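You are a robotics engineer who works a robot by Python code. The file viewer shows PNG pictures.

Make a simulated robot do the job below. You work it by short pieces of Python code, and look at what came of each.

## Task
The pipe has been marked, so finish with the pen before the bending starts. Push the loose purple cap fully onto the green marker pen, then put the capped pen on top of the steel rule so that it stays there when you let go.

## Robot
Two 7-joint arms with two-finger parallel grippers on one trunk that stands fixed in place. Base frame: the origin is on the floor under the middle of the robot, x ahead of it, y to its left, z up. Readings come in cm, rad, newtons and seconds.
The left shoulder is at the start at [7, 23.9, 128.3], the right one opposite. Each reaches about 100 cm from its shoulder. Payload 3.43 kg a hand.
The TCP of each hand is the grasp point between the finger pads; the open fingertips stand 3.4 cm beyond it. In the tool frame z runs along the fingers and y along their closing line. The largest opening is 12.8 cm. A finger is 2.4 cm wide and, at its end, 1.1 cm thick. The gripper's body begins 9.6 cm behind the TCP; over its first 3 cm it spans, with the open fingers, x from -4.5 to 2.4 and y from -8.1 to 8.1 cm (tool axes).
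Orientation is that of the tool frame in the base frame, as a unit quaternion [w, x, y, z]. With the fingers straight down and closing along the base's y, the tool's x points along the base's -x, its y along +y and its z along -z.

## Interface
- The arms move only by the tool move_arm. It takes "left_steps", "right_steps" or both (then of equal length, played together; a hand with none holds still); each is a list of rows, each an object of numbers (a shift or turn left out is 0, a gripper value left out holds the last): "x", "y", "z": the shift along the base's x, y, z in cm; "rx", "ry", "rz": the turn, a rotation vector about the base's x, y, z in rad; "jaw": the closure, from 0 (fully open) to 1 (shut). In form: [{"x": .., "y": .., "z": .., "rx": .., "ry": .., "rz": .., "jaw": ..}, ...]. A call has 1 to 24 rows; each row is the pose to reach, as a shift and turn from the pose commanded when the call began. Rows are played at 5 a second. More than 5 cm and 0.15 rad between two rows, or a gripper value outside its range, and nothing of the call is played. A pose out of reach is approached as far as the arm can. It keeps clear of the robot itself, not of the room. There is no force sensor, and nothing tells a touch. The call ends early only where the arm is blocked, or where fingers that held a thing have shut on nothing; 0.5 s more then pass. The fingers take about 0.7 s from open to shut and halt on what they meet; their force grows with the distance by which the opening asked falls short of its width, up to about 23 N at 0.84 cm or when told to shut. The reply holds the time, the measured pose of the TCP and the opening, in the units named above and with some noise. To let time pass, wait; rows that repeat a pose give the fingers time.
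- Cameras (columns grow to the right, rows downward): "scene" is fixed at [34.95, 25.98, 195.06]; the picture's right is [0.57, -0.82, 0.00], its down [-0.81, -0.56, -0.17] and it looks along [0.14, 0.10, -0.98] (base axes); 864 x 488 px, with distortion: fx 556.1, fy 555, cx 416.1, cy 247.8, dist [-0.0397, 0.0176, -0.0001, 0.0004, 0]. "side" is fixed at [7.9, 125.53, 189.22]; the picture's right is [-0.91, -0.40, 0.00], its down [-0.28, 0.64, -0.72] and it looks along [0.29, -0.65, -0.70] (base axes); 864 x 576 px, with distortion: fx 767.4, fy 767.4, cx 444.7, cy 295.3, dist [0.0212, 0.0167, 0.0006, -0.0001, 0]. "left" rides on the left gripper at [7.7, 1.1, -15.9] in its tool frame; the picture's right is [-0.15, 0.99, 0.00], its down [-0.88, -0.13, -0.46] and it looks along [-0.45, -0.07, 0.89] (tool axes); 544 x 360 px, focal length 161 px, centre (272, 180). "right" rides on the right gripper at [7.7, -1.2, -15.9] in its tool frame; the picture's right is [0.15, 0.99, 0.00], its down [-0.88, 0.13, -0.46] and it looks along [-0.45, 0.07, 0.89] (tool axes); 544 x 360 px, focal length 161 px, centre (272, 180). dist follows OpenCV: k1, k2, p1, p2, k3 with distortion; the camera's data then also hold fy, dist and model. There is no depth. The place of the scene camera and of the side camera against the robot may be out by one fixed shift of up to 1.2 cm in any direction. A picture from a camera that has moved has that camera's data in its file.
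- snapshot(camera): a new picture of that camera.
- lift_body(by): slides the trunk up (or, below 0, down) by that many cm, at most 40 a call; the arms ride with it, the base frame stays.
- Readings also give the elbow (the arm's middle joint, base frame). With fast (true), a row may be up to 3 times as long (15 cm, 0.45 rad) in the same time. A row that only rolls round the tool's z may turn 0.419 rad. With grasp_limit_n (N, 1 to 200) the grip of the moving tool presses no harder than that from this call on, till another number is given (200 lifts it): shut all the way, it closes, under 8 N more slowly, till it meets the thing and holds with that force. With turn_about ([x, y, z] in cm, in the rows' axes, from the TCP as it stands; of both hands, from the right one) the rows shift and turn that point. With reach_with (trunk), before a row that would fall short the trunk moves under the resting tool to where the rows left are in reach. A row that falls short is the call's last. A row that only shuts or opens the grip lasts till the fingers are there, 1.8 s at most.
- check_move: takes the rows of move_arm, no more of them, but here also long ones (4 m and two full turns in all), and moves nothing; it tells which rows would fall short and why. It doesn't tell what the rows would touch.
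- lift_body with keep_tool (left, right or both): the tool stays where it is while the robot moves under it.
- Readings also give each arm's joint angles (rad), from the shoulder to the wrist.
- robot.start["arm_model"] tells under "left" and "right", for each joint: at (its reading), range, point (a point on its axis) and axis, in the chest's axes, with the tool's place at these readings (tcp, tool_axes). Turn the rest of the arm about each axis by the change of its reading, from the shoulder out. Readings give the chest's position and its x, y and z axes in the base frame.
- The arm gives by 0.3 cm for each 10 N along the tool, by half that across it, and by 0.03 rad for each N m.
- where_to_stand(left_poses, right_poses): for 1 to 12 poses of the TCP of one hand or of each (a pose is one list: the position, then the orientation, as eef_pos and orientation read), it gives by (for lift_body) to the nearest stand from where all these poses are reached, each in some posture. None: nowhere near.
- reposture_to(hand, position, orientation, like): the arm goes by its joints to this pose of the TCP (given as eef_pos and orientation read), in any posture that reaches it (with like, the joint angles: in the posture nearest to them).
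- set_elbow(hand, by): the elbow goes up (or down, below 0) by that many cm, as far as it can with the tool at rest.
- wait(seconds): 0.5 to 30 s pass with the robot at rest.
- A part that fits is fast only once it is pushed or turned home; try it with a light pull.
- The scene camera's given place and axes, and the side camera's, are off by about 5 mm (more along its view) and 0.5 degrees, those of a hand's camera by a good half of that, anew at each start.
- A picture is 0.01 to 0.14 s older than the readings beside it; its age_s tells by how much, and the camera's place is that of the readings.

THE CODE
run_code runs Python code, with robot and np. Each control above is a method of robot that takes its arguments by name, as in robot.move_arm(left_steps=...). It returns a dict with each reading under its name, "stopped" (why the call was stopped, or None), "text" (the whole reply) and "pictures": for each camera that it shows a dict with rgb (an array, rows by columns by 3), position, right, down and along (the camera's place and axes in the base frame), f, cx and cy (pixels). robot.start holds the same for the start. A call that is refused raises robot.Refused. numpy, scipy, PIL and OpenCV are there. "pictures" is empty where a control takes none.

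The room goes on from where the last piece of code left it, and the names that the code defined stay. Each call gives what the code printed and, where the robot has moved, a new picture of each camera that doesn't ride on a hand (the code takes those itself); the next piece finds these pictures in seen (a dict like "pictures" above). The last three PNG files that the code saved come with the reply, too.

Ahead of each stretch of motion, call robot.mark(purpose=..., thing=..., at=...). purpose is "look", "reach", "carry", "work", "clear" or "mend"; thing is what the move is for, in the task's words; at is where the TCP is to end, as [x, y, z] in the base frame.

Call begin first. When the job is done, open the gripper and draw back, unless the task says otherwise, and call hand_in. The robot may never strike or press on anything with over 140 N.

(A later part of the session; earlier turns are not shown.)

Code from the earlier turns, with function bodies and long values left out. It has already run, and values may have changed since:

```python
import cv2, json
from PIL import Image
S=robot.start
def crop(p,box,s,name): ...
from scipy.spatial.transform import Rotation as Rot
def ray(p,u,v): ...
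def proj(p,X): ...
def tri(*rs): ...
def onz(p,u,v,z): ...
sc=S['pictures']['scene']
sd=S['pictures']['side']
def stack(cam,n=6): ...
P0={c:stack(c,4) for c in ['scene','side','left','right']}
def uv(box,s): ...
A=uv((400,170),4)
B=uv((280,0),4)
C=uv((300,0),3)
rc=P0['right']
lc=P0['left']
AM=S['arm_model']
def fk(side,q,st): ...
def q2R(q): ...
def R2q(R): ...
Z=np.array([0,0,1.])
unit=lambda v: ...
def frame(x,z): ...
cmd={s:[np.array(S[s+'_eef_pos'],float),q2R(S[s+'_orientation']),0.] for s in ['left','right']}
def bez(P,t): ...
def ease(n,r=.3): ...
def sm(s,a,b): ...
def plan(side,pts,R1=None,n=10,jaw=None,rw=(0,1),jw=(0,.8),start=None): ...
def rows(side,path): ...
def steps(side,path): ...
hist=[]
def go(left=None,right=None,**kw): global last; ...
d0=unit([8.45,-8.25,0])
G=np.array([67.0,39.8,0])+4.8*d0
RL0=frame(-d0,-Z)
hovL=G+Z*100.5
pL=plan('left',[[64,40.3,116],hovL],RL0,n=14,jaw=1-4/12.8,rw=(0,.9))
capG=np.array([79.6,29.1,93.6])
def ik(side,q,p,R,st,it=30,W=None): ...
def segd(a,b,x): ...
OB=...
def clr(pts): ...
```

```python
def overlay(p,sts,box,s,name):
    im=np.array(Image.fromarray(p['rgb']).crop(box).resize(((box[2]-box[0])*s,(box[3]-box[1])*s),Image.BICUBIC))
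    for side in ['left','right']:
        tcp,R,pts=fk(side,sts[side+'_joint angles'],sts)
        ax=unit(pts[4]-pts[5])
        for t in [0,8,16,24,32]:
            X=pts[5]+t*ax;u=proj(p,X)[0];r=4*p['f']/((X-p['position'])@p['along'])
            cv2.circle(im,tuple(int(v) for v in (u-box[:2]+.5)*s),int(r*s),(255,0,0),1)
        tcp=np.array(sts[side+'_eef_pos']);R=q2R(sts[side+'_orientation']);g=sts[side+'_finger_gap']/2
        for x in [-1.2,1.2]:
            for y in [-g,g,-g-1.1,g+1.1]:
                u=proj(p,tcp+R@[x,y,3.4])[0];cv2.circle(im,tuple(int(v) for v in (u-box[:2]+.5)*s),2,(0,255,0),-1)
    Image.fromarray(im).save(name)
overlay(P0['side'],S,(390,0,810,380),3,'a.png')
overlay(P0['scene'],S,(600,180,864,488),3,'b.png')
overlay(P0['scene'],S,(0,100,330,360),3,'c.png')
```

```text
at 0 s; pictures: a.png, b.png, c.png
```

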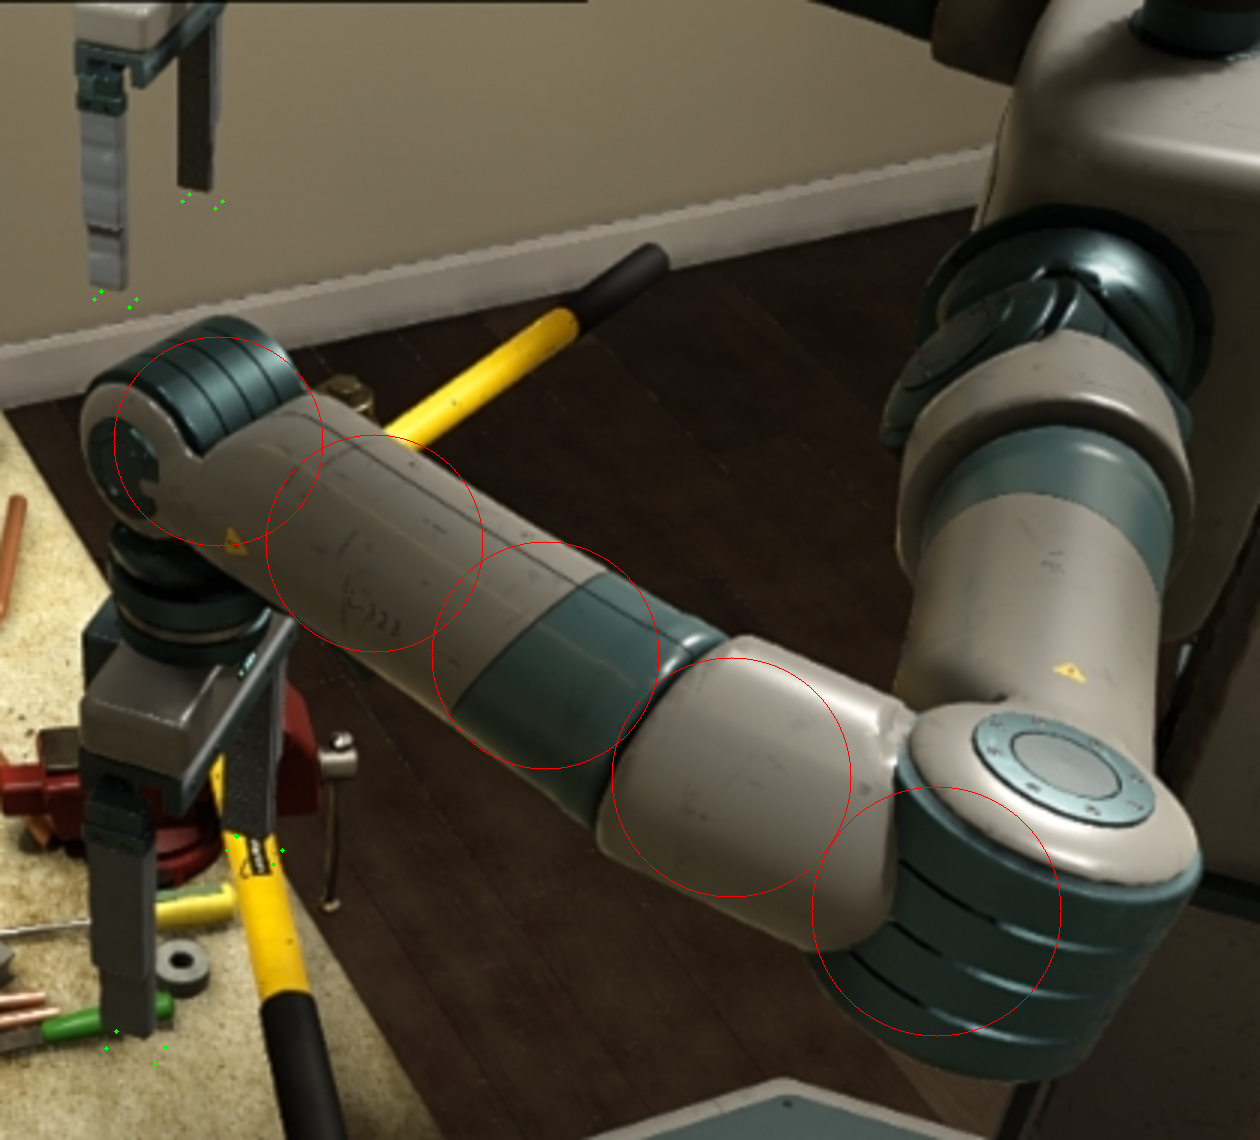

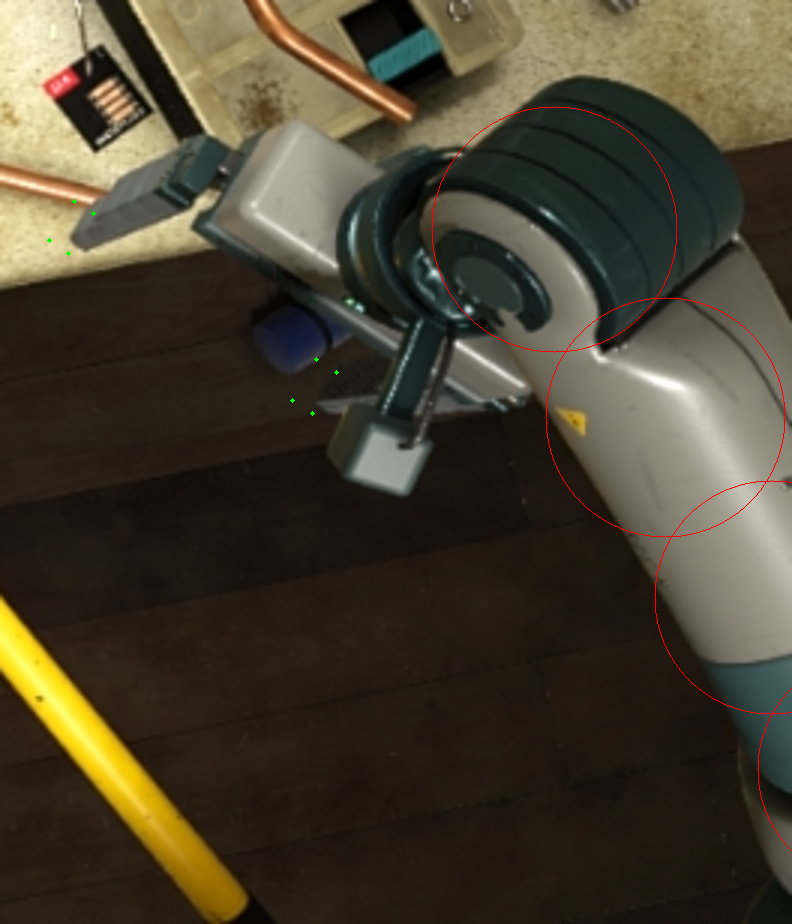

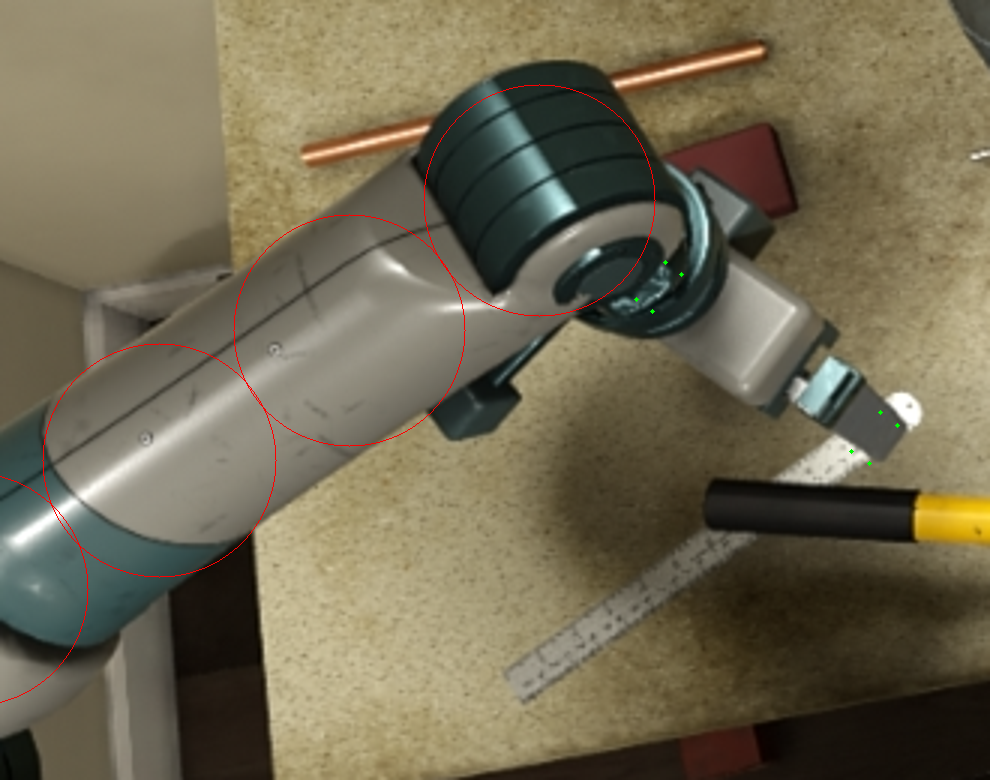

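```python
# bender points (scene picture outlines at triangulated heights)
ob=[]
for (x,y),z in [((562,528),111.3),((562,505),111.3),((520,455),110.4),((600,460),110.4),((635,535),110.4),((580,428),109.5),((718,727),110.7),((758,715),110),((715,690),110),((720,608),111.3),((775,580),111.3),((798,622),111.3),((743,652),111.3),((715,530),109),((620,480),109),((757,475),104.6),((690,430),106),((690,530),106)]:
    ob.append(onz(sc,*A(x,y),z))
he,_=tri(ray(sc,665,468),ray(sd,572,112));print('handle',he,_)
h0=np.array([47.07,1.56,104.8])
for t in np.linspace(0,1.5,8):ob.append(h0+t*(np.r_[onz(sc,665,468,104.5)]-h0))
OB=np.array(ob);print(OB)
def clr(pts):
    ax=unit(pts[4]-pts[5]);m=pts[5]+24*ax
    return min(min(segd(pts[5],m,o)-4.3,segd(m,pts[3],o)-5.5,np.linalg.norm(pts[3]-o)-8) for o in OB)
from scipy.optimize import least_squares
capG=np.array([79.4,29.1,93.8])
for dz in [-3,0,4]:
 st=dict(S);st['chest position']=np.array(S['chest position'])+Z*dz+[.4,.3,-.3]
 for th in [36,39,42,46]:
  for az in [36,44,52]:
    h=np.array([np.cos(np.radians(az)),np.sin(np.radians(az)),0]);t=np.radians(th)
    zR=h*np.sin(t)-Z*np.cos(t);RR=frame(-h,zR);p=capG-1.8*zR
    pr=plan('right',[p-4*zR+Z*10,p],RR,n=8)
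    q=S['right_joint angles'];cs=[]
    for a,b,_ in pr:
        q,e=ik('right',q,a,b,st,it=12);pts=fk('right',q,st)[2];cs.append(clr(pts))
    print(dz,th,az,q,round(e,4),pts[3],round(min(cs),1))
```

```text
handle [ 41.431 -17.713 102.659] [np.float64(0.0004336569795060445), np.float64(0.0004336569795075466)]
[[ 50.93   14.282 111.3  ]
 [ 51.665  14.747 111.3  ]
 [ 52.555  16.985 110.4  ]
 [ 54.13   14.347 110.4  ]
 [ 52.453  11.712 110.4  ]
 [ 54.952  15.531 109.5  ]
 [ 48.053   5.359 110.7  ]
 [ 49.399   4.167 110.   ]
 [ 49.274   6.011 110.   ]
 [ 51.752   7.765 111.3  ]
 [ 53.817   6.599 111.3  ]
 [ 52.966   5.06  111.3  ]
 [ 50.845   6.188 111.3  ]
 [ 54.666   9.008 109.   ]
 [ 54.226  13.094 109.   ]
 [ 58.569   7.898 104.6  ]
 [ 58.224  11.381 106.   ]
 [ 54.784   9.248 106.   ]
 [ 47.07    1.56  104.8  ]
 [ 45.834  -2.383 104.736]
 [ 44.598  -6.327 104.671]
 [ 43.362 -10.27  104.607]
 [ 42.126 -14.213 104.543]
 [ 40.889 -18.157 104.479]
 [ 39.653 -22.1   104.414]
 [ 38.417 -26.044 104.35 ]]
-3 36 36 [ 1.366 -0.367 -1.481  0.589 -2.055  0.914 -2.724] 0.0 [ 45.412  -5.242 117.432] 0.9
-3 36 44 [ 1.354 -0.351 -1.421  0.567 -1.977  0.897 -2.957] 0.0 [ 45.651  -5.892 117.088] 1.4
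-3 36 52 [ 1.393 -0.354 -1.534  0.493 -1.694  0.843 -2.972] 0.0726 [ 45.805  -5.743 118.25 ] 2.6
-3 39 36 [ 1.354 -0.32  -1.503  0.694 -2.121  0.88  -2.631] 0.0 [ 46.113  -7.105 116.714] 0.9
-3 39 44 [ 1.337 -0.3   -1.441  0.676 -2.032  0.856 -2.874] 0.0 [ 46.334  -7.905 116.208] 1.6
-3 39 52 [ 1.382 -0.296 -1.551  0.614 -1.745  0.786 -2.972] 0.0471 [ 46.684  -8.065 117.579] 3.2
-3 42 36 [ 1.342 -0.282 -1.523  0.776 -2.19   0.845 -2.547] 0.0 [ 46.579  -8.601 116.075] 0.7
-3 42 44 [ 1.323 -0.26  -1.459  0.759 -2.089  0.811 -2.801] 0.0 [ 46.773  -9.526 115.442] 1.8
-3 42 52 [ 1.359 -0.251 -1.532  0.703 -1.826  0.742 -2.972] 0.028 [ 47.152  -9.851 116.601] 3.3
-3 46 36 [ 1.327 -0.242 -1.547  0.862 -2.29   0.799 -2.438] 0.0 [ 46.976 -10.228 115.268] 0.4
-3 46 44 [ 1.305 -0.216 -1.481  0.846 -2.17   0.75  -2.707] 0.0 [ 47.134 -11.306 114.515] 1.8
-3 46 52 [ 1.31  -0.206 -1.468  0.793 -1.96   0.703 -2.972] 0.0103 [ 47.314 -11.722 114.715] 2.9
0 36 36 [ 1.325 -0.371 -1.493  0.524 -2.058  0.864 -2.755] 0.0189 [ 44.982  -5.083 118.845] 1.8
0 36 44 [ 1.32  -0.371 -1.451  0.496 -1.953  0.842 -2.972] 0.0106 [ 44.977  -5.096 118.797] 1.9
0 36 52 [ 1.35  -0.371 -1.543  0.41  -1.674  0.802 -2.972] 0.0967 [ 45.165  -5.075 119.644] 3.1
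0 39 36 [ 1.312 -0.339 -1.516  0.637 -2.132  0.832 -2.654] 0.0 [ 45.399  -6.336 118.139] 1.1
0 39 44 [ 1.297 -0.321 -1.451  0.617 -2.035  0.808 -2.908] 0.0 [ 45.622  -7.09  117.712] 1.7
0 39 52 [ 1.345 -0.321 -1.583  0.547 -1.71   0.739 -2.972] 0.0625 [ 45.966  -7.062 119.138] 3.2
0 42 36 [ 1.301 -0.299 -1.539  0.723 -2.204  0.797 -2.562] 0.0 [ 45.905  -7.912 117.479] 0.8
0 42 44 [ 1.283 -0.278 -1.472  0.705 -2.094  0.764 -2.828] 0.0 [ 46.103  -8.804 116.924] 1.6
0 42 52 [ 1.332 -0.272 -1.588  0.643 -1.773  0.683 -2.972] 0.04 [ 46.575  -8.992 118.432] 3.4
0 46 36 [ 1.286 -0.258 -1.565  0.811 -2.31   0.751 -2.446] 0.0 [ 46.319  -9.587 116.663] 0.3
0 46 44 [ 1.266 -0.232 -1.498  0.794 -2.178  0.701 -2.727] 0.0 [ 46.486 -10.638 116.   ] 1.6
0 46 52 [ 1.292 -0.223 -1.538  0.737 -1.905  0.634 -2.972] 0.0184 [ 46.853 -10.995 116.846] 3.2
4 36 36 [ 1.269 -0.371 -1.503  0.406 -2.048  0.79  -2.822] 0.063 [ 44.406  -5.081 120.749] 2.9
4 36 44 [ 1.28  -0.371 -1.523  0.364 -1.859  0.754 -2.972] 0.07 [ 44.506  -5.078 121.087] 3.6
4 36 52 [ 1.291 -0.371 -1.552  0.212 -1.59   0.743 -2.972] 0.1395 [ 44.601  -5.075 121.422] 5.1
4 39 36 [ 1.255 -0.371 -1.526  0.523 -2.129  0.758 -2.713] 0.0093 [ 44.216  -5.077 120.15 ] 1.5
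4 39 44 [ 1.248 -0.365 -1.47   0.495 -2.003  0.733 -2.972] 0.0045 [ 44.308  -5.332 120.039] 1.9
4 39 52 [ 1.284 -0.371 -1.582  0.396 -1.656  0.687 -2.972] 0.1035 [ 44.489  -5.074 121.038] 3.2
4 42 36 [ 1.245 -0.334 -1.554  0.624 -2.209  0.725 -2.604] 0.0 [ 44.696  -6.541 119.467] 0.9
4 42 44 [ 1.23  -0.314 -1.483  0.601 -2.082  0.693 -2.892] 0.0 [ 44.909  -7.341 119.043] 1.5
4 42 52 [ 1.284 -0.318 -1.637  0.523 -1.686  0.616 -2.972] 0.0708 [ 45.347  -7.184 120.605] 3.3
4 46 36 [ 1.231 -0.288 -1.586  0.72  -2.323  0.679 -2.47 ] 0.0 [ 45.192  -8.365 118.622] 0.2
4 46 44 [ 1.215 -0.264 -1.516  0.7   -2.17   0.629 -2.777] 0.0 [ 45.384  -9.347 118.091] 1.3
4 46 52 [ 1.272 -0.262 -1.657  0.632 -1.767  0.533 -2.972] 0.0403 [ 46.01   -9.439 119.825] 3.2
at 0 s; pictures: none, as the robot has not moved
```

```python
def armik(side,w,q3,st,q0):
    def f(x):
        q=np.array(q0,float);q[[0,1,3]]=x;q[2]=q3
        return fk(side,q,st)[2][5]-w
    r=least_squares(f,[1.3,-.25,.7]);q=np.array(q0,float);q[[0,1,3]]=r.x;q[2]=q3
    return q,r.cost
st=dict(S);st['chest position']=np.array(S['chest position'])+[.4,.3,-.3]
capG=np.array([79.4,29.1,93.2]);OB[:,2]-=.6
for th in [42,48,54,60]:
  for az in [44,52,60,68]:
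    h=np.array([np.cos(np.radians(az)),np.sin(np.radians(az)),0]);t=np.radians(th)
    zR=h*np.sin(t)-Z*np.cos(t);w=capG-(1.8+23.6)*zR
    o=[]
    for q3 in [-1.3,-1.6,-1.9,-2.2]:
        q,c=armik('right',w,q3,st,S['right_joint angles']);pts=fk('right',q,st)[2]
        o.append('%5.1f(j2 %.2f j4 %.2f z%.0f)'%(clr(pts),q[1],q[3],pts[3,2]) if c<1e-3 else 'x')
    print(th,az,w,*o)
def tips(p,side,r,box,s,name):
    im=np.array(Image.fromarray(p['rgb']).crop(box).resize(((box[2]-box[0])*s,(box[3]-box[1])*s),Image.BICUBIC))
    tcp=np.array(r[side+'_eef_pos']);R=q2R(r[side+'_orientation']);g=r[side+'_finger_gap']/2
    for x in [-1.2,1.2]:
        for y in [-g,g,-g-1.1,g+1.1]:
            u=proj(p,tcp+R@[x,y,3.4])[0];cv2.circle(im,tuple(int(v) for v in (u-box[:2]+.5)*s),3,(255,0,0),-1)
    Image.fromarray(im).save(name)
tips(P0['left'],'left',S,(170,125,380,230),6,'a.png');tips(P0['right'],'right',S,(170,125,380,230),6,'b.png')
```

```text
42 44 [ 67.174  17.294 112.076]   0.5(j2 -0.29 j4 0.69 z115)   2.3(j2 -0.28 j4 0.69 z118)   3.7(j2 -0.30 j4 0.69 z121)   4.9(j2 -0.35 j4 0.69 z124)
42 52 [ 68.936  15.707 112.076]   1.8(j2 -0.29 j4 0.63 z115)   3.4(j2 -0.28 j4 0.63 z118)   4.5(j2 -0.29 j4 0.63 z121)   5.4(j2 -0.34 j4 0.63 z124)
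42 60 [ 70.902  14.381 112.076]   2.7(j2 -0.32 j4 0.50 z117)   4.0(j2 -0.31 j4 0.50 z119)   5.0(j2 -0.32 j4 0.50 z120)   5.6(j2 -0.35 j4 0.50 z122)
42 68 [ 73.033  13.342 112.076] x x x x
48 44 [ 65.822  15.988 110.196]   0.6(j2 -0.23 j4 0.82 z113)   1.8(j2 -0.22 j4 0.82 z116)   2.9(j2 -0.24 j4 0.82 z120)   3.8(j2 -0.30 j4 0.82 z124)
48 52 [ 67.779  14.226 110.196]   1.6(j2 -0.22 j4 0.76 z113)   3.4(j2 -0.21 j4 0.76 z117)   4.2(j2 -0.23 j4 0.76 z120)   4.8(j2 -0.28 j4 0.76 z124)
48 60 [ 69.962  12.753 110.196]   2.6(j2 -0.23 j4 0.65 z114)   4.6(j2 -0.22 j4 0.65 z117)   5.4(j2 -0.24 j4 0.65 z120)   5.8(j2 -0.28 j4 0.65 z123)
48 68 [ 72.329  11.599 110.196]   3.9(j2 -0.29 j4 0.45 z116)   4.8(j2 -0.28 j4 0.45 z118)   5.4(j2 -0.30 j4 0.45 z119)   5.8(j2 -0.33 j4 0.45 z121)
54 44 [ 64.618  14.825 108.13 ]  -0.9(j2 -0.19 j4 0.90 z111)   1.3(j2 -0.17 j4 0.90 z115)   1.9(j2 -0.19 j4 0.90 z119)   2.4(j2 -0.26 j4 0.90 z124)
54 52 [ 66.749  12.907 108.13 ]   0.1(j2 -0.17 j4 0.84 z111)   2.9(j2 -0.16 j4 0.84 z115)   3.7(j2 -0.18 j4 0.84 z119)   3.9(j2 -0.24 j4 0.84 z123)
54 60 [ 69.125  11.304 108.13 ]   1.0(j2 -0.18 j4 0.74 z112)   4.4(j2 -0.17 j4 0.74 z116)   5.2(j2 -0.19 j4 0.74 z119)   5.6(j2 -0.24 j4 0.74 z122)
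54 68 [ 71.702  10.047 108.13 ]   2.2(j2 -0.23 j4 0.56 z114)   4.6(j2 -0.22 j4 0.56 z116)   6.2(j2 -0.23 j4 0.56 z118)   6.3(j2 -0.27 j4 0.56 z121)
60 44 [ 63.577  13.82  105.9  ]  -2.8(j2 -0.16 j4 0.95 z109)  -0.5(j2 -0.14 j4 0.95 z113)   0.1(j2 -0.16 j4 0.95 z118)   0.4(j2 -0.23 j4 0.95 z122)
60 52 [ 65.857  11.766 105.9  ]  -1.8(j2 -0.14 j4 0.90 z109)   1.2(j2 -0.12 j4 0.90 z114)   1.9(j2 -0.15 j4 0.90 z118)   2.5(j2 -0.21 j4 0.90 z122)
60 60 [ 68.401  10.05  105.9  ]  -0.6(j2 -0.14 j4 0.79 z111)   3.3(j2 -0.13 j4 0.79 z114)   3.9(j2 -0.15 j4 0.79 z118)   4.2(j2 -0.20 j4 0.79 z121)
60 68 [ 71.16    8.705 105.9  ]   0.8(j2 -0.19 j4 0.62 z112)   3.5(j2 -0.17 j4 0.62 z115)   5.8(j2 -0.19 j4 0.62 z117)   6.0(j2 -0.23 j4 0.62 z120)
at 0 s; pictures: a.png, b.png
```

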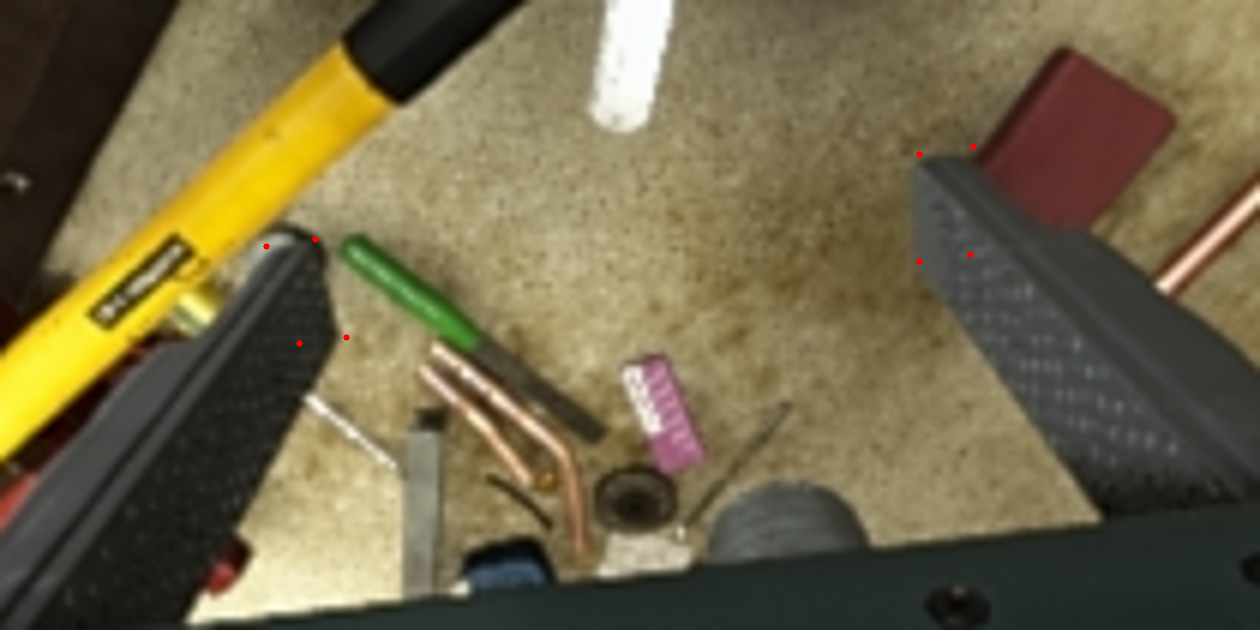

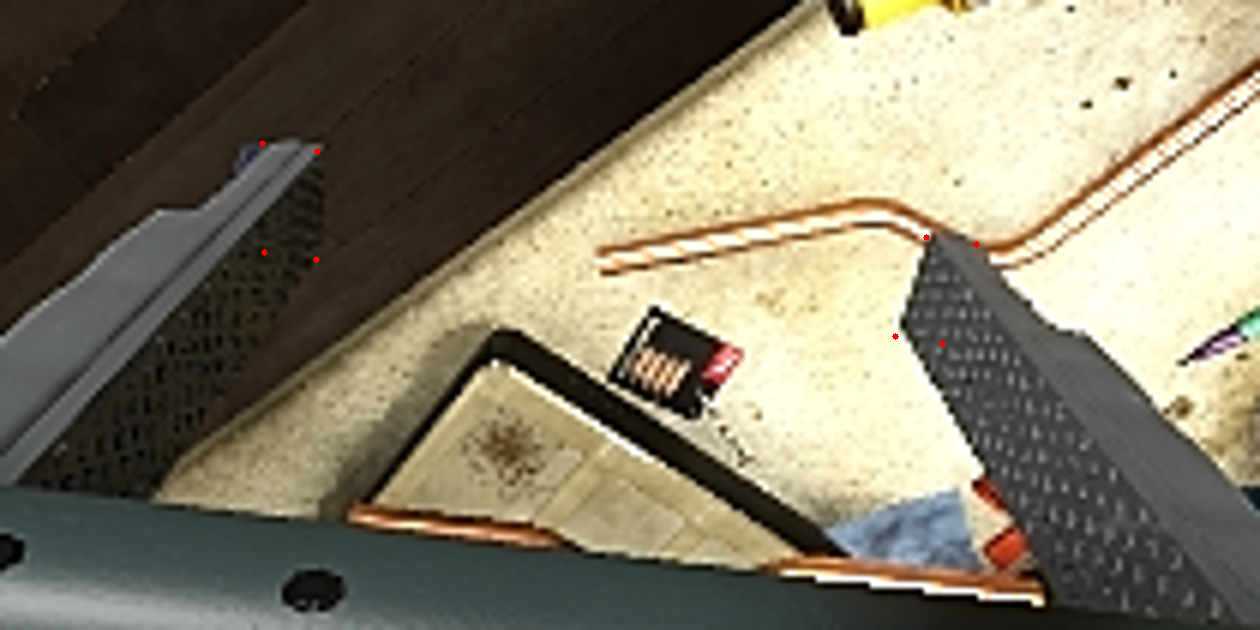

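```python
hovL=np.array([70.2,36.4,99.5])
pL=plan('left',[[64,40.3,116],hovL],RL0,n=14,jaw=1-4/12.8,rw=(0,.9))
robot.mark(purpose='reach',thing='green marker pen',at=[70.2,36.4,93.5])
r1=go(left=pL)
L1=stack('left',6)
crop(L1,(0,0,544,360),2,'a.png');tips(L1,'left',r1,(200,90,340,210),8,'b.png')
```

```text
left err [-0.18  0.04  0.21] [-0.002 -0.006  0.005]
None clock: 4.3
left_eef_pos: [70.02, 36.44, 99.71]
left_orientation: [0.003, 0.375, 0.927, 0.0]
left_finger_gap: 4.05
left_joint angles: [1.328, 0.766, -1.267, 1.363, 1.37, -1.656, -0.208]
left_elbow: [39.2, 51.47, 121.16]
right_eef_pos: [63.11, 1.23, 117.71]
right_orientation: [0.0, 0.0, 1.0, 0.0]
right_finger_gap: 12.81
right_joint angles: [1.635, 0.182, -1.293, 1.429, -1.55, 1.864, -1.883]
right_elbow: [49.66, -28.58, 131.7]
left joints allow a turn about the tool's z of: [2.793, -3.316]
trunk travel left (down, up): [-76.3, 17.7]
chest position: [0.65, 0.17, 128.03]
chest axes: [[1.0, 0.0, -0.0048], [0.0, 1.0, -0.0014], [0.0048, 0.0014, 1.0]]
at 4 s; pictures: scene, side, a.png, b.png
```

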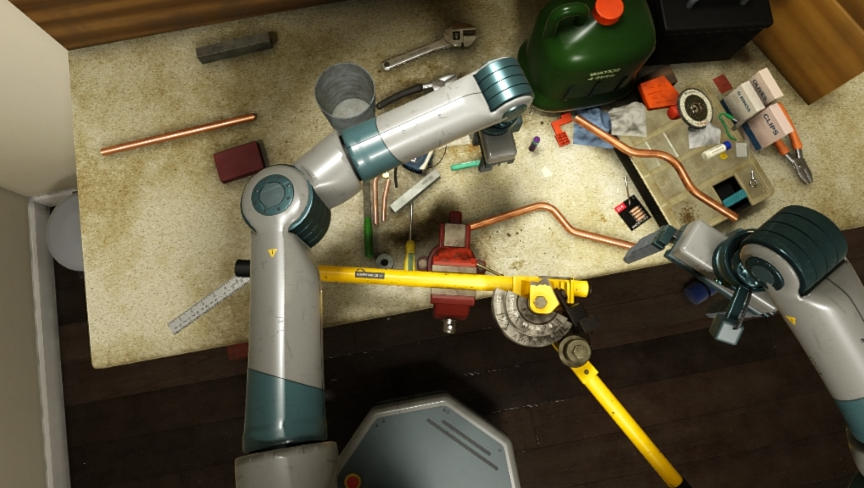

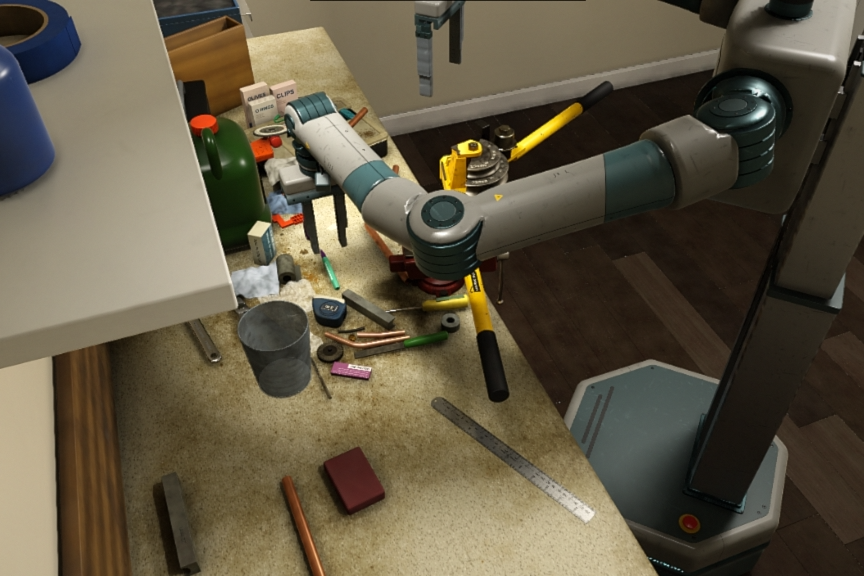

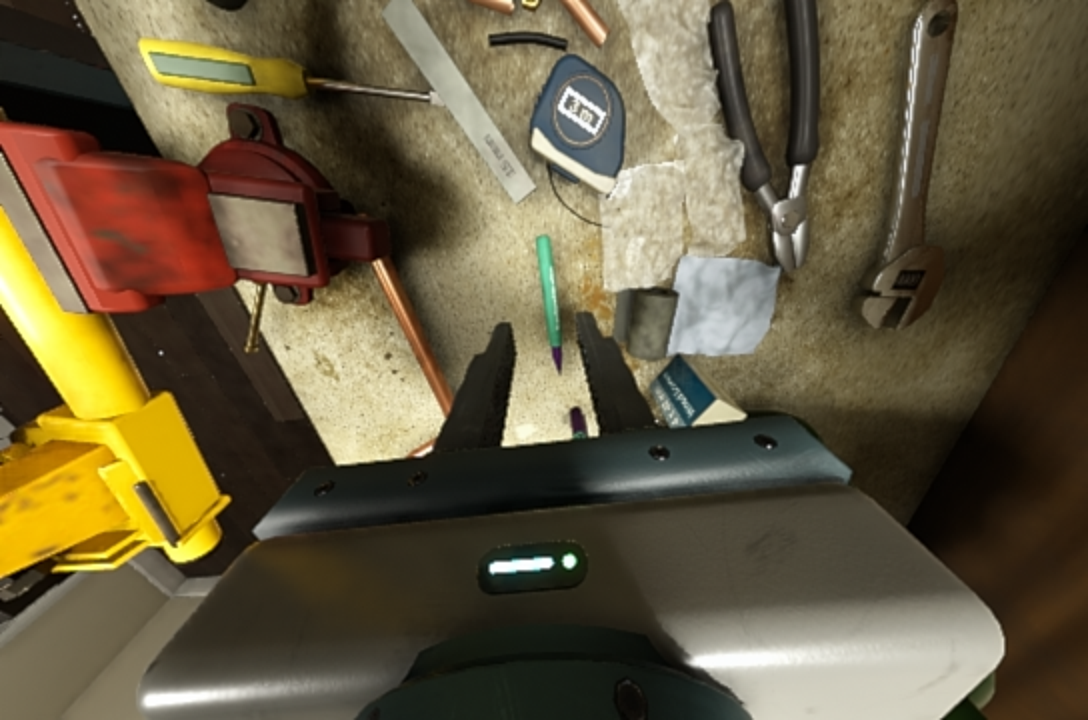

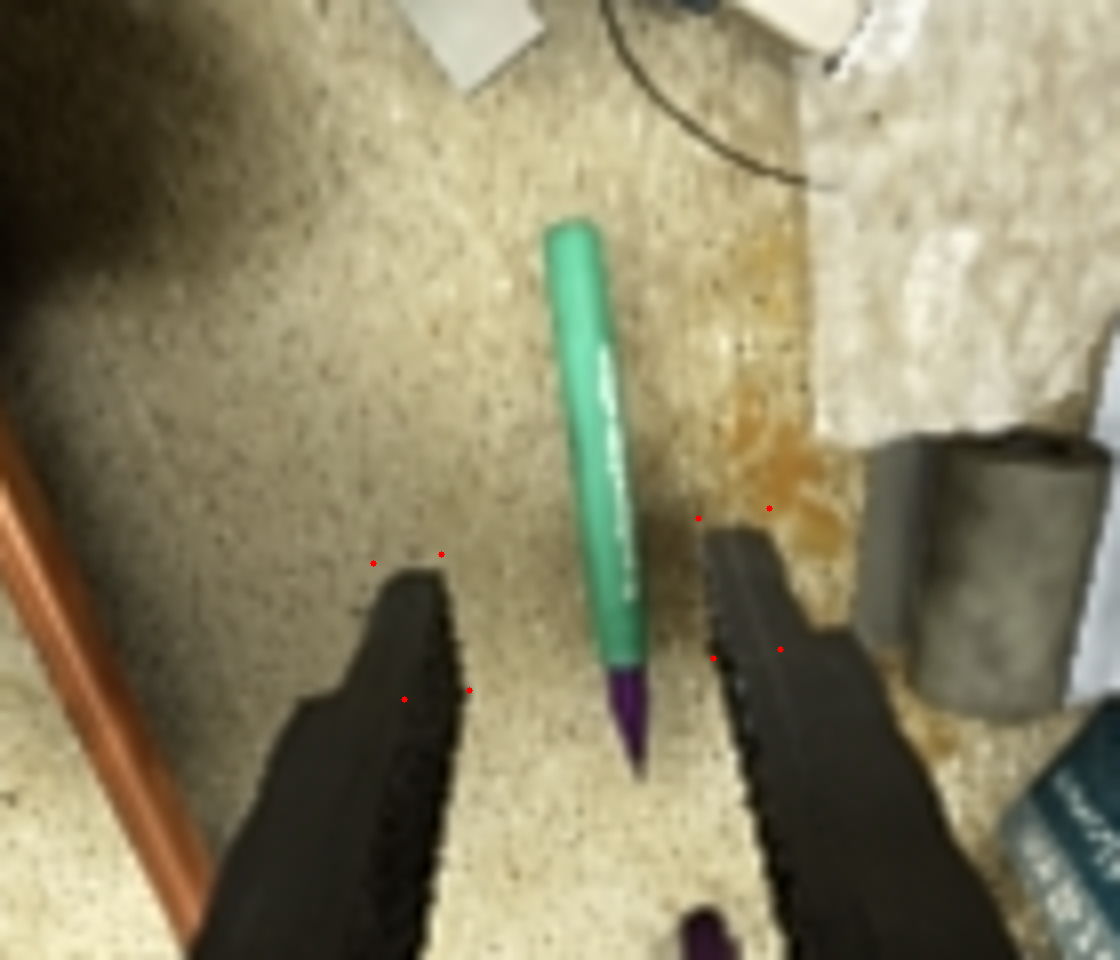

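```python
SD1=stack('side',6);SC1=stack('scene',6)
def ortho(p,x0,x1,y0,y1,z,res):
    xs=np.arange(x0,x1,res);ys=np.arange(y1,y0,-res)
    X,Y=np.meshgrid(xs,ys);U=proj(p,np.stack([X.ravel(),Y.ravel(),np.full(X.size,z)],1)).astype(np.float32)
    return cv2.remap(p['rgb'],U[:,0].reshape(X.shape),U[:,1].reshape(X.shape),cv2.INTER_CUBIC)
os_=[ortho(p,55,90,15,50,90,.07) for p in [P0['scene'],P0['side'],L1,P0['right']]]
Image.fromarray(np.vstack([np.hstack(os_[:2]),np.hstack(os_[2:])])).save('a.png')
tips(SD1,'left',r1,(280,200,370,300),10,'b.png')
tips(SD1,'right',r1,(400,30,480,110),12,'c.png')
```

```text
at 4 s; pictures: a.png, b.png, c.png
```

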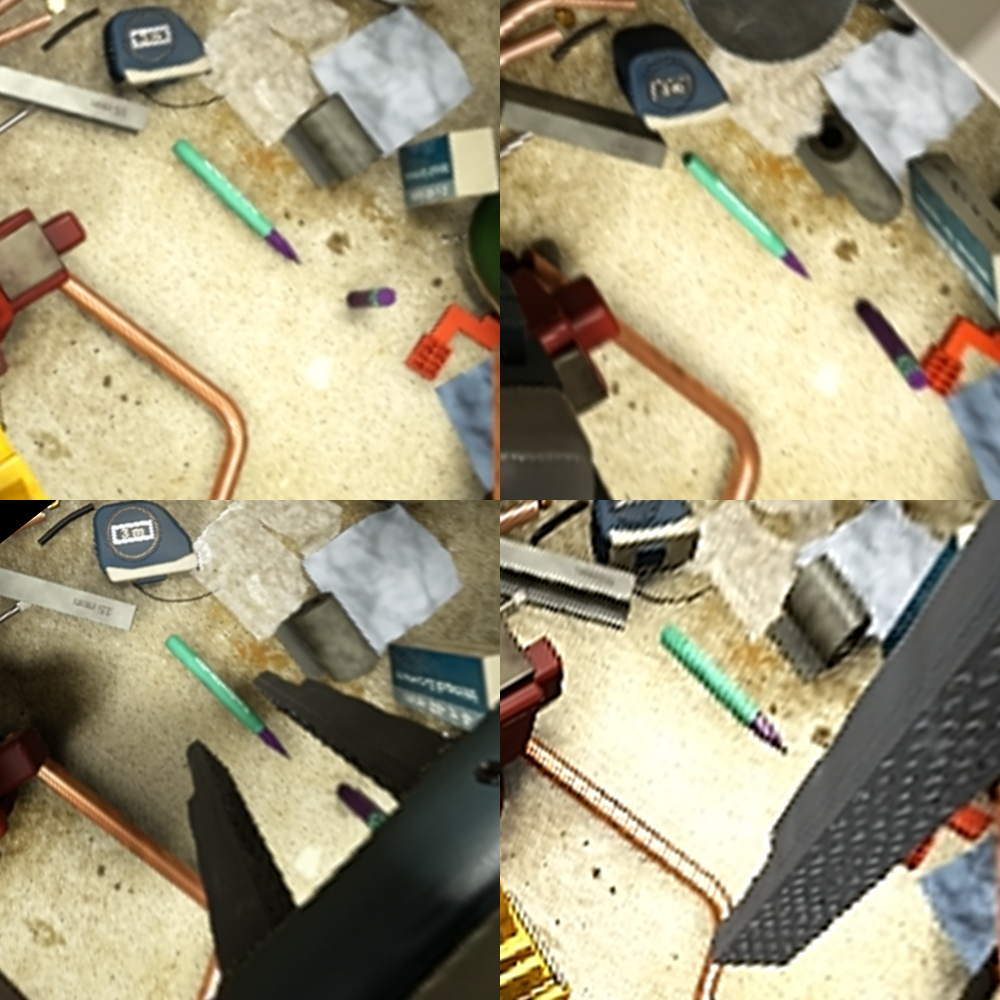

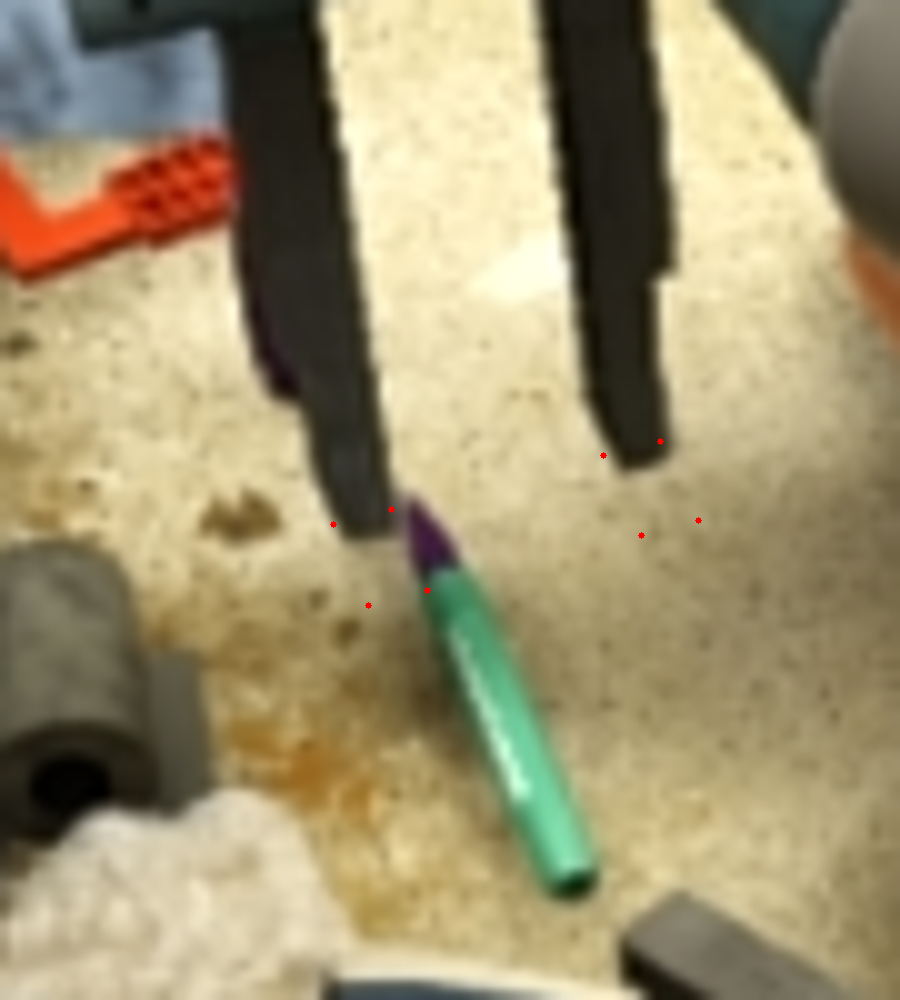

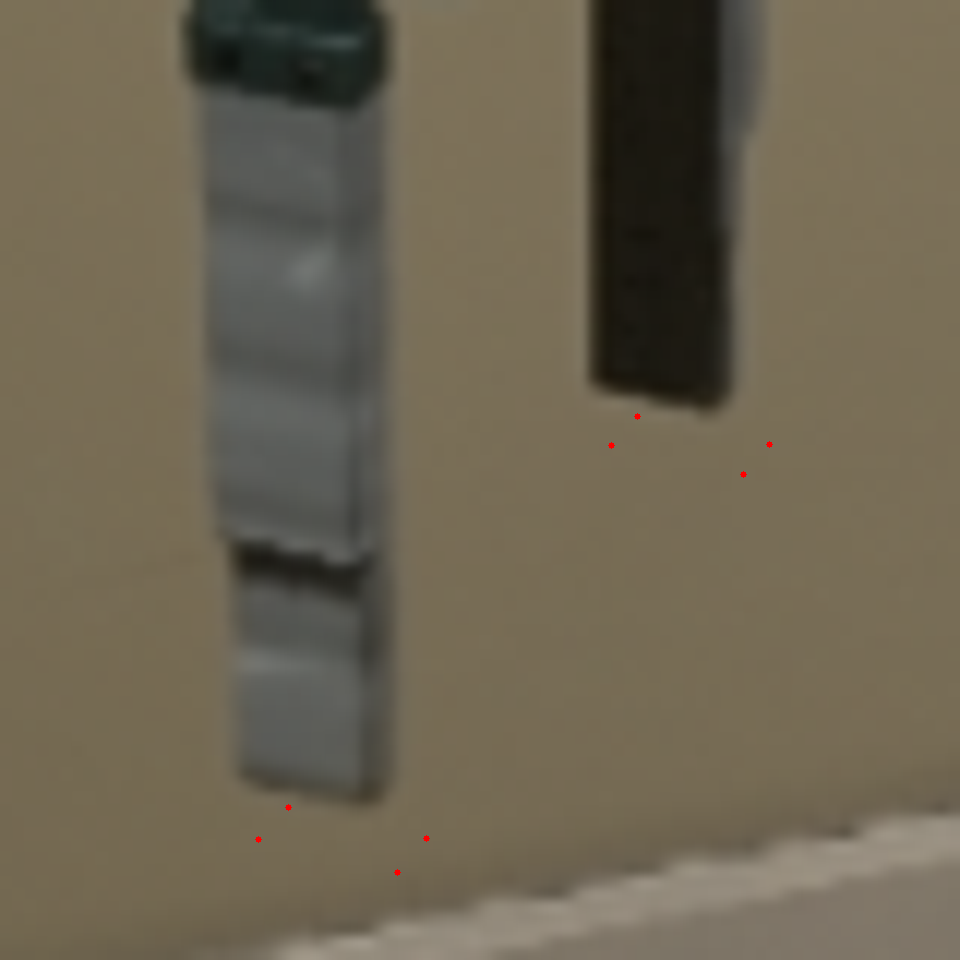

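```python
CAMS=['scene','side','left','right']
views={'sc0':('scene',P0['scene']),'sd0':('side',P0['side']),'l0':('left',P0['left']),'r0':('right',P0['right']),'l1':('left',L1),'sc1':('scene',SC1)}
par=np.r_[np.zeros(24),90.,1.1,1.0,np.zeros(3)]
def cor(cam,p,x=None):
    x=par if x is None else x
    i=CAMS.index(cam)*6;M=np.stack([p['right'],p['down'],p['along']],1)
    u,_,vt=np.linalg.svd(M);M=u@vt
    q=dict(p);q['position']=p['position']+M@x[i:i+3]+(x[27:30] if i<12 else 0)
    M=M@Rot.from_rotvec(x[i+3:i+6]).as_matrix();q['right'],q['down'],q['along']=M.T
    return q
V=lambda n,x=None:cor(*views[n],x)
FT=[] # view,reading,side,sx,sy,outer,uv,sigma
def aft(v,r,side,f,lst,sg=.5):
    for sx,sy,o,a in lst:FT.append((v,r,side,sx,sy,o,np.array(f(*a)),sg))
aft('l1',r1,'left',uv((200,90),8),[(1,-1,0,(441,570)),(1,1,0,(703,530))])
aft('l0',S,'left',uv((170,125),6),[(1,-1,0,(310,241)),(-1,-1,0,(336,338)),(1,1,0,(914,160)),(-1,1,0,(915,262))])
aft('r0',S,'right',uv((170,125),6),[(1,-1,0,(325,147)),(-1,-1,0,(324,245)),(1,1,0,(932,229)),(-1,1,0,(901,325))])
aft('sd0',r1,'left',uv((280,200),10),[(1,1,0,(397,531)),(1,1,1,(342,542)),(1,-1,0,(617,473)),(1,-1,1,(672,461))])
aft('sd0',r1,'right',uv((400,30),12),[(-1,-1,0,(590,387)),(1,-1,0,(718,414)),(-1,1,1,(238,780)),(1,1,1,(362,806))])
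aft('sd0',S,'left',uv((390,0),3),[(-1,1,1,(101,1028)),(1,1,1,(147,1038))],1)
aft('sc0',S,'right',uv((600,180),3),[(1,1,1,(72,240)),(-1,1,1,(97,205)),(1,-1,0,(317,407))],1)
aft('sc0',S,'left',uv((0,100),3),[(-1,-1,1,(909,427)),(1,-1,1,(884,461))],1)
def rays(p,U):
    K=np.array([[p['f'],0,p['cx']],[0,p.get('fy',p['f']),p['cy']],[0,0,1]])
    n=cv2.undistortPoints(np.array(U,float).reshape(-1,1,2),K,np.array(p.get('dist',np.zeros(5)),float))[:,0]
    return n[:,:1]*p['right']+n[:,1:]*p['down']+p['along']
def onzs(p,U,z):
    d=rays(p,U);return p['position']+d*((z-p['position'][2])/d[:,2:])
PM=[] # (viewA,viewB,UA,UB,sigma)
def o2u(v,x,y): return proj(views[v][1],[55+(x%500)*.07,50-(y%500)*.07,90])[0]
man=[{'sc0':(108,381),'sd0':(615,388),'l1':(100,872),'r0':(596,873)},{'sc0':(337,243),'sd0':(846,250),'r0':(821,736)},{'sc0':(408,8),'l1':(400,505)},{'sc0':(315,72),'l1':(305,568),'sd0':(822,78)},{'sc0':(318,370),'l1':(308,863),'sd0':(827,378)}]
for m in man:
    for k in m:
        if k!='sc0':PM.append(('sc0',k,[o2u('sc0',*m['sc0'])],[o2u(k,*m[k])],.12))
def res(x):
    C_={n:V(n,x) for n in views};o=[]
    for v,r,side,sx,sy,ou,u,sg in FT:
        X=np.array(r[side+'_eef_pos'])+q2R(r[side+'_orientation'])@[sx*x[25],sy*(r[side+'_finger_gap']/2+ou*x[26]),3.4]
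        o.append((proj(C_[v],X)[0]-u)/sg)
    for a,b,ua,ub,sg in PM:
        o.append(((onzs(C_[a],ua,x[24])-onzs(C_[b],ub,x[24]))[:,:2]/sg).ravel())
    pr=np.r_[[.35,.35,.6,.006,.006,.006]*2,[.18,.18,.3,.0035,.0035,.0035]*2]
    o+=[x[:24]/pr,x[27:30]/.6,[(x[25]-1.15)/.1,(x[26]-1.05)/.1]]
    return np.concatenate(o)
def solve():
    global par
    r=least_squares(res,par,loss='soft_l1',f_scale=1.5,x_scale='jac');par=r.x
    sd_=np.sqrt(np.diag(np.linalg.inv(r.jac.T@r.jac)))
    print(par[:24].reshape(4,6),par[24:],'sd z',sd_[24],'rms',np.sqrt(np.mean(r.fun**2)),len(r.fun));return r
solve()
def band(im,s1,s2):
    g=np.log(im.astype(np.float32).mean(2)+20);return cv2.GaussianBlur(g,(0,0),s1)-cv2.GaussianBlur(g,(0,0),s2)
def tabmask(im):
    f=cv2.GaussianBlur(im,(0,0),2).astype(np.float32)+1;r,g,b=f[...,0],f[...,1],f[...,2]
    return (g/r>.78)&(g/r<1.03)&(b/r>.42)&(b/r<.92)&(r>55)
def match(a,b,reg,rs=.08,w=22,s1=1.3,thr=.6,sg=.08):
    pa,pb=V(a),V(b);z=par[24]
    ia,ib=ortho(pa,*reg,z,rs),ortho(pb,*reg,z,rs);m=tabmask(ia)&tabmask(ib)
    ga,gb=band(ia,s1,6),band(ib,s1,6);UA=[];UB=[];D=[];sr=8
    for i in range(w+sr,ga.shape[0]-w-sr,w):
        for j in range(w+sr,ga.shape[1]-w-sr,w):
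            if m[i-w-6:i+w+6,j-w-6:j+w+6].mean()<.995:continue
            c=cv2.matchTemplate(gb[i-w-sr:i+w+sr+1,j-w-sr:j+w+sr+1],ga[i-w:i+w+1,j-w:j+w+1],cv2.TM_CCOEFF_NORMED)
            k,l=np.unravel_index(c.argmax(),c.shape)
            if c.max()<thr or min(k,l)==0 or max(k,l)==2*sr:continue
            pk=lambda a,b,c:.5*(a-c)/(a-2*b+c)
            di=k-sr+pk(*c[k-1:k+2,l]);dj=l-sr+pk(*c[k,l-1:l+2])
            UA.append(proj(pa,[reg[0]+j*rs,reg[3]-i*rs,z])[0]);UB.append(proj(pb,[reg[0]+(j+dj)*rs,reg[3]-(i+di)*rs,z])[0]);D.append((dj*rs,-di*rs))
    print(a,b,len(D),np.median(D,0) if D else '',np.std(D,0) if D else '')
    return [(a,b,UA,UB,sg*max(1,np.sqrt(len(D)/25)))] if D else []
for it in range(2):
    new=match('sc0','sd0',(5,100,0,100))+match('sc0','l0',(5,70,40,100))+match('sc1','l0',(5,70,40,100))+match('sc0','r0',(40,90,-5,60))+match('sc0','l1',(45,100,10,70))+match('sd0','l1',(45,100,10,70))+match('r0','l1',(45,100,10,70))
    PM=PM[:10]+new;r=solve()
print(r.fun[:2*len(FT)].reshape(-1,2).T)
```

```text
[[-0.247 -0.114  0.328 -0.004  0.003 -0.   ]
 [ 0.056  0.013  0.173 -0.001  0.004 -0.002]
 [ 0.049 -0.063  0.056  0.002  0.002 -0.003]
 [-0.139  0.153 -0.05  -0.002 -0.     0.002]] [89.887  1.116  1.084 -0.176  0.81  -0.438] sd z 0.0949677508318384 rms 0.6402011851474466 99
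sc0 sd0 369 [0.03  0.205] [0.083 0.131]
sc0 l0 156 [-0.033  0.079] [0.07 0.08]
sc1 l0 241 [0.022 0.184] [0.054 0.073]
sc0 r0 57 [ 0.058 -0.015] [0.062 0.082]
sc0 l1 68 [ 0.079 -0.071] [0.146 0.19 ]
sd0 l1 22 [0.05  0.084] [0.078 0.283]
r0 l1 18 [0.04  0.305] [0.049 0.21 ]
[[ 0.132 -0.119  0.118 -0.002 -0.005  0.001]
 [ 0.125  0.259 -0.169 -0.002  0.003 -0.001]
 [-0.037 -0.091 -0.197 -0.002  0.004 -0.005]
 [-0.092  0.188 -0.118 -0.001 -0.003  0.001]] [89.796  1.125  1.084 -0.062  0.306 -0.486] sd z 0.05233666587860633 rms 0.33248362903199313 1961
sc0 sd0 375 [0.003 0.002] [0.016 0.026]
sc0 l0 158 [-0.01  -0.006] [0.031 0.039]
sc1 l0 248 [0.007 0.009] [0.023 0.019]
sc0 r0 58 [ 0.01  -0.005] [0.036 0.064]
sc0 l1 69 [0.011 0.005] [0.027 0.033]
sd0 l1 22 [0.002 0.007] [0.022 0.028]
r0 l1 18 [ 0.004 -0.002] [0.023 0.111]
[[ 0.134 -0.112  0.112 -0.002 -0.005  0.001]
 [ 0.121  0.263 -0.18  -0.002  0.003 -0.002]
 [-0.045 -0.087 -0.198 -0.001  0.004 -0.005]
 [-0.096  0.186 -0.113 -0.001 -0.002  0.001]] [89.794  1.126  1.084 -0.067  0.31  -0.48 ] sd z 0.05222470254674302 rms 0.28910765645475783 1995
[[ 0.153 -1.834  2.46   3.018  0.106 -0.274  0.27   0.252 -0.621 -0.072  1.131  0.543 -0.024  0.327  0.246 -0.42   0.122  1.155 -0.334 -0.236 -1.688 -2.204
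  -1.326 -1.175 -1.811]
 [-1.904 -0.33   0.914 -0.904  1.238  0.202 -0.615  0.396  0.367 -0.606 -0.607  0.118  0.176 -0.291 -0.796 -0.843 -1.262 -0.57  -0.833  0.962 -0.328 -1.138
  -2.352 -0.392  0.46 ]]
at 4 s; pictures: none, as the robot has not moved
```

```python
A6=uv((420,100),6);B7=uv((260,190),7);L8=uv((200,90),8)
pts3={}
for n,a,b,c in [('tip',(545,342),(425,412),(641,783)),('tail',(186,409),(541,688),(570,220)),('neck',(455,358),(449,476),(627,660)),('captop',(701,235),(325,202),None),('capbot',(670,292),(347,338),(704,927))]:
    rs=[ray(V('sc0'),*A6(*a)),ray(V('sd0'),*B7(*b))]+([ray(V('l1'),*L8(*c))] if c else [])
    X,e=tri(*rs);pts3[n]=X;print(n,X,np.array(e))
from scipy.ndimage import map_coordinates
def sample(p,X):
    U=proj(p,X.reshape(-1,3));im=p.get('f32',p['rgb']).astype(float)
    return np.stack([map_coordinates(im[...,c],[U[:,1],U[:,0]],order=3) for c in range(3)],1).reshape(X.shape)
def strip(p,o,d,s0,s1,hw=1.5,rs=.015):
    n=unit(np.cross(d,o+d*(s0+s1)/2-p['position']))
    s,t=np.meshgrid(np.arange(s0,s1,rs),np.arange(-hw,hw,rs))
    im=np.clip(sample(p,o+s[...,None]*d+t[...,None]*n),0,255).astype(np.uint8).copy()
    for k in range(int(np.ceil(s0)),int(s1)+1):
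        for tt in [-1,0,1]:cv2.circle(im,(int((k-s0)/rs),int((tt+hw)/rs)),2,(255,0,0),-1)
        cv2.putText(im,str(k),(int((k-s0)/rs)-5,14),0,.45,(255,0,0))
    return im
dp=unit(pts3['tip']-pts3['tail']);print(dp,np.degrees(np.arctan2(dp[1],dp[0])),np.linalg.norm(pts3['tip']-pts3['tail']))
Image.fromarray(np.vstack([strip(V(v),pts3['tail'],dp,-1,13.5) for v in ['sc0','sd0','l1','r0']])).save('a.png')
cb=np.r_[(pts3['captop'][:2]+pts3['capbot'][:2])/2,89.8]
Image.fromarray(np.vstack([strip(V(v),cb,Z,-2,7.5) for v in ['sc0','sd0','l1']])).save('b.png')
```

```text
tip [75.204 32.065 90.404] [0.019 0.039 0.056]
tail [66.673 40.486 90.448] [0.053 0.035 0.043]
neck [73.074 34.23  90.488] [0.067 0.066 0.069]
captop [79.222 29.664 94.809] [0.025 0.025]
capbot [79.224 29.637 89.853] [0.036 0.022 0.057]
[ 0.712 -0.703 -0.004] -44.63214538208488 11.987060242719489
at 4 s; pictures: a.png, b.png
```

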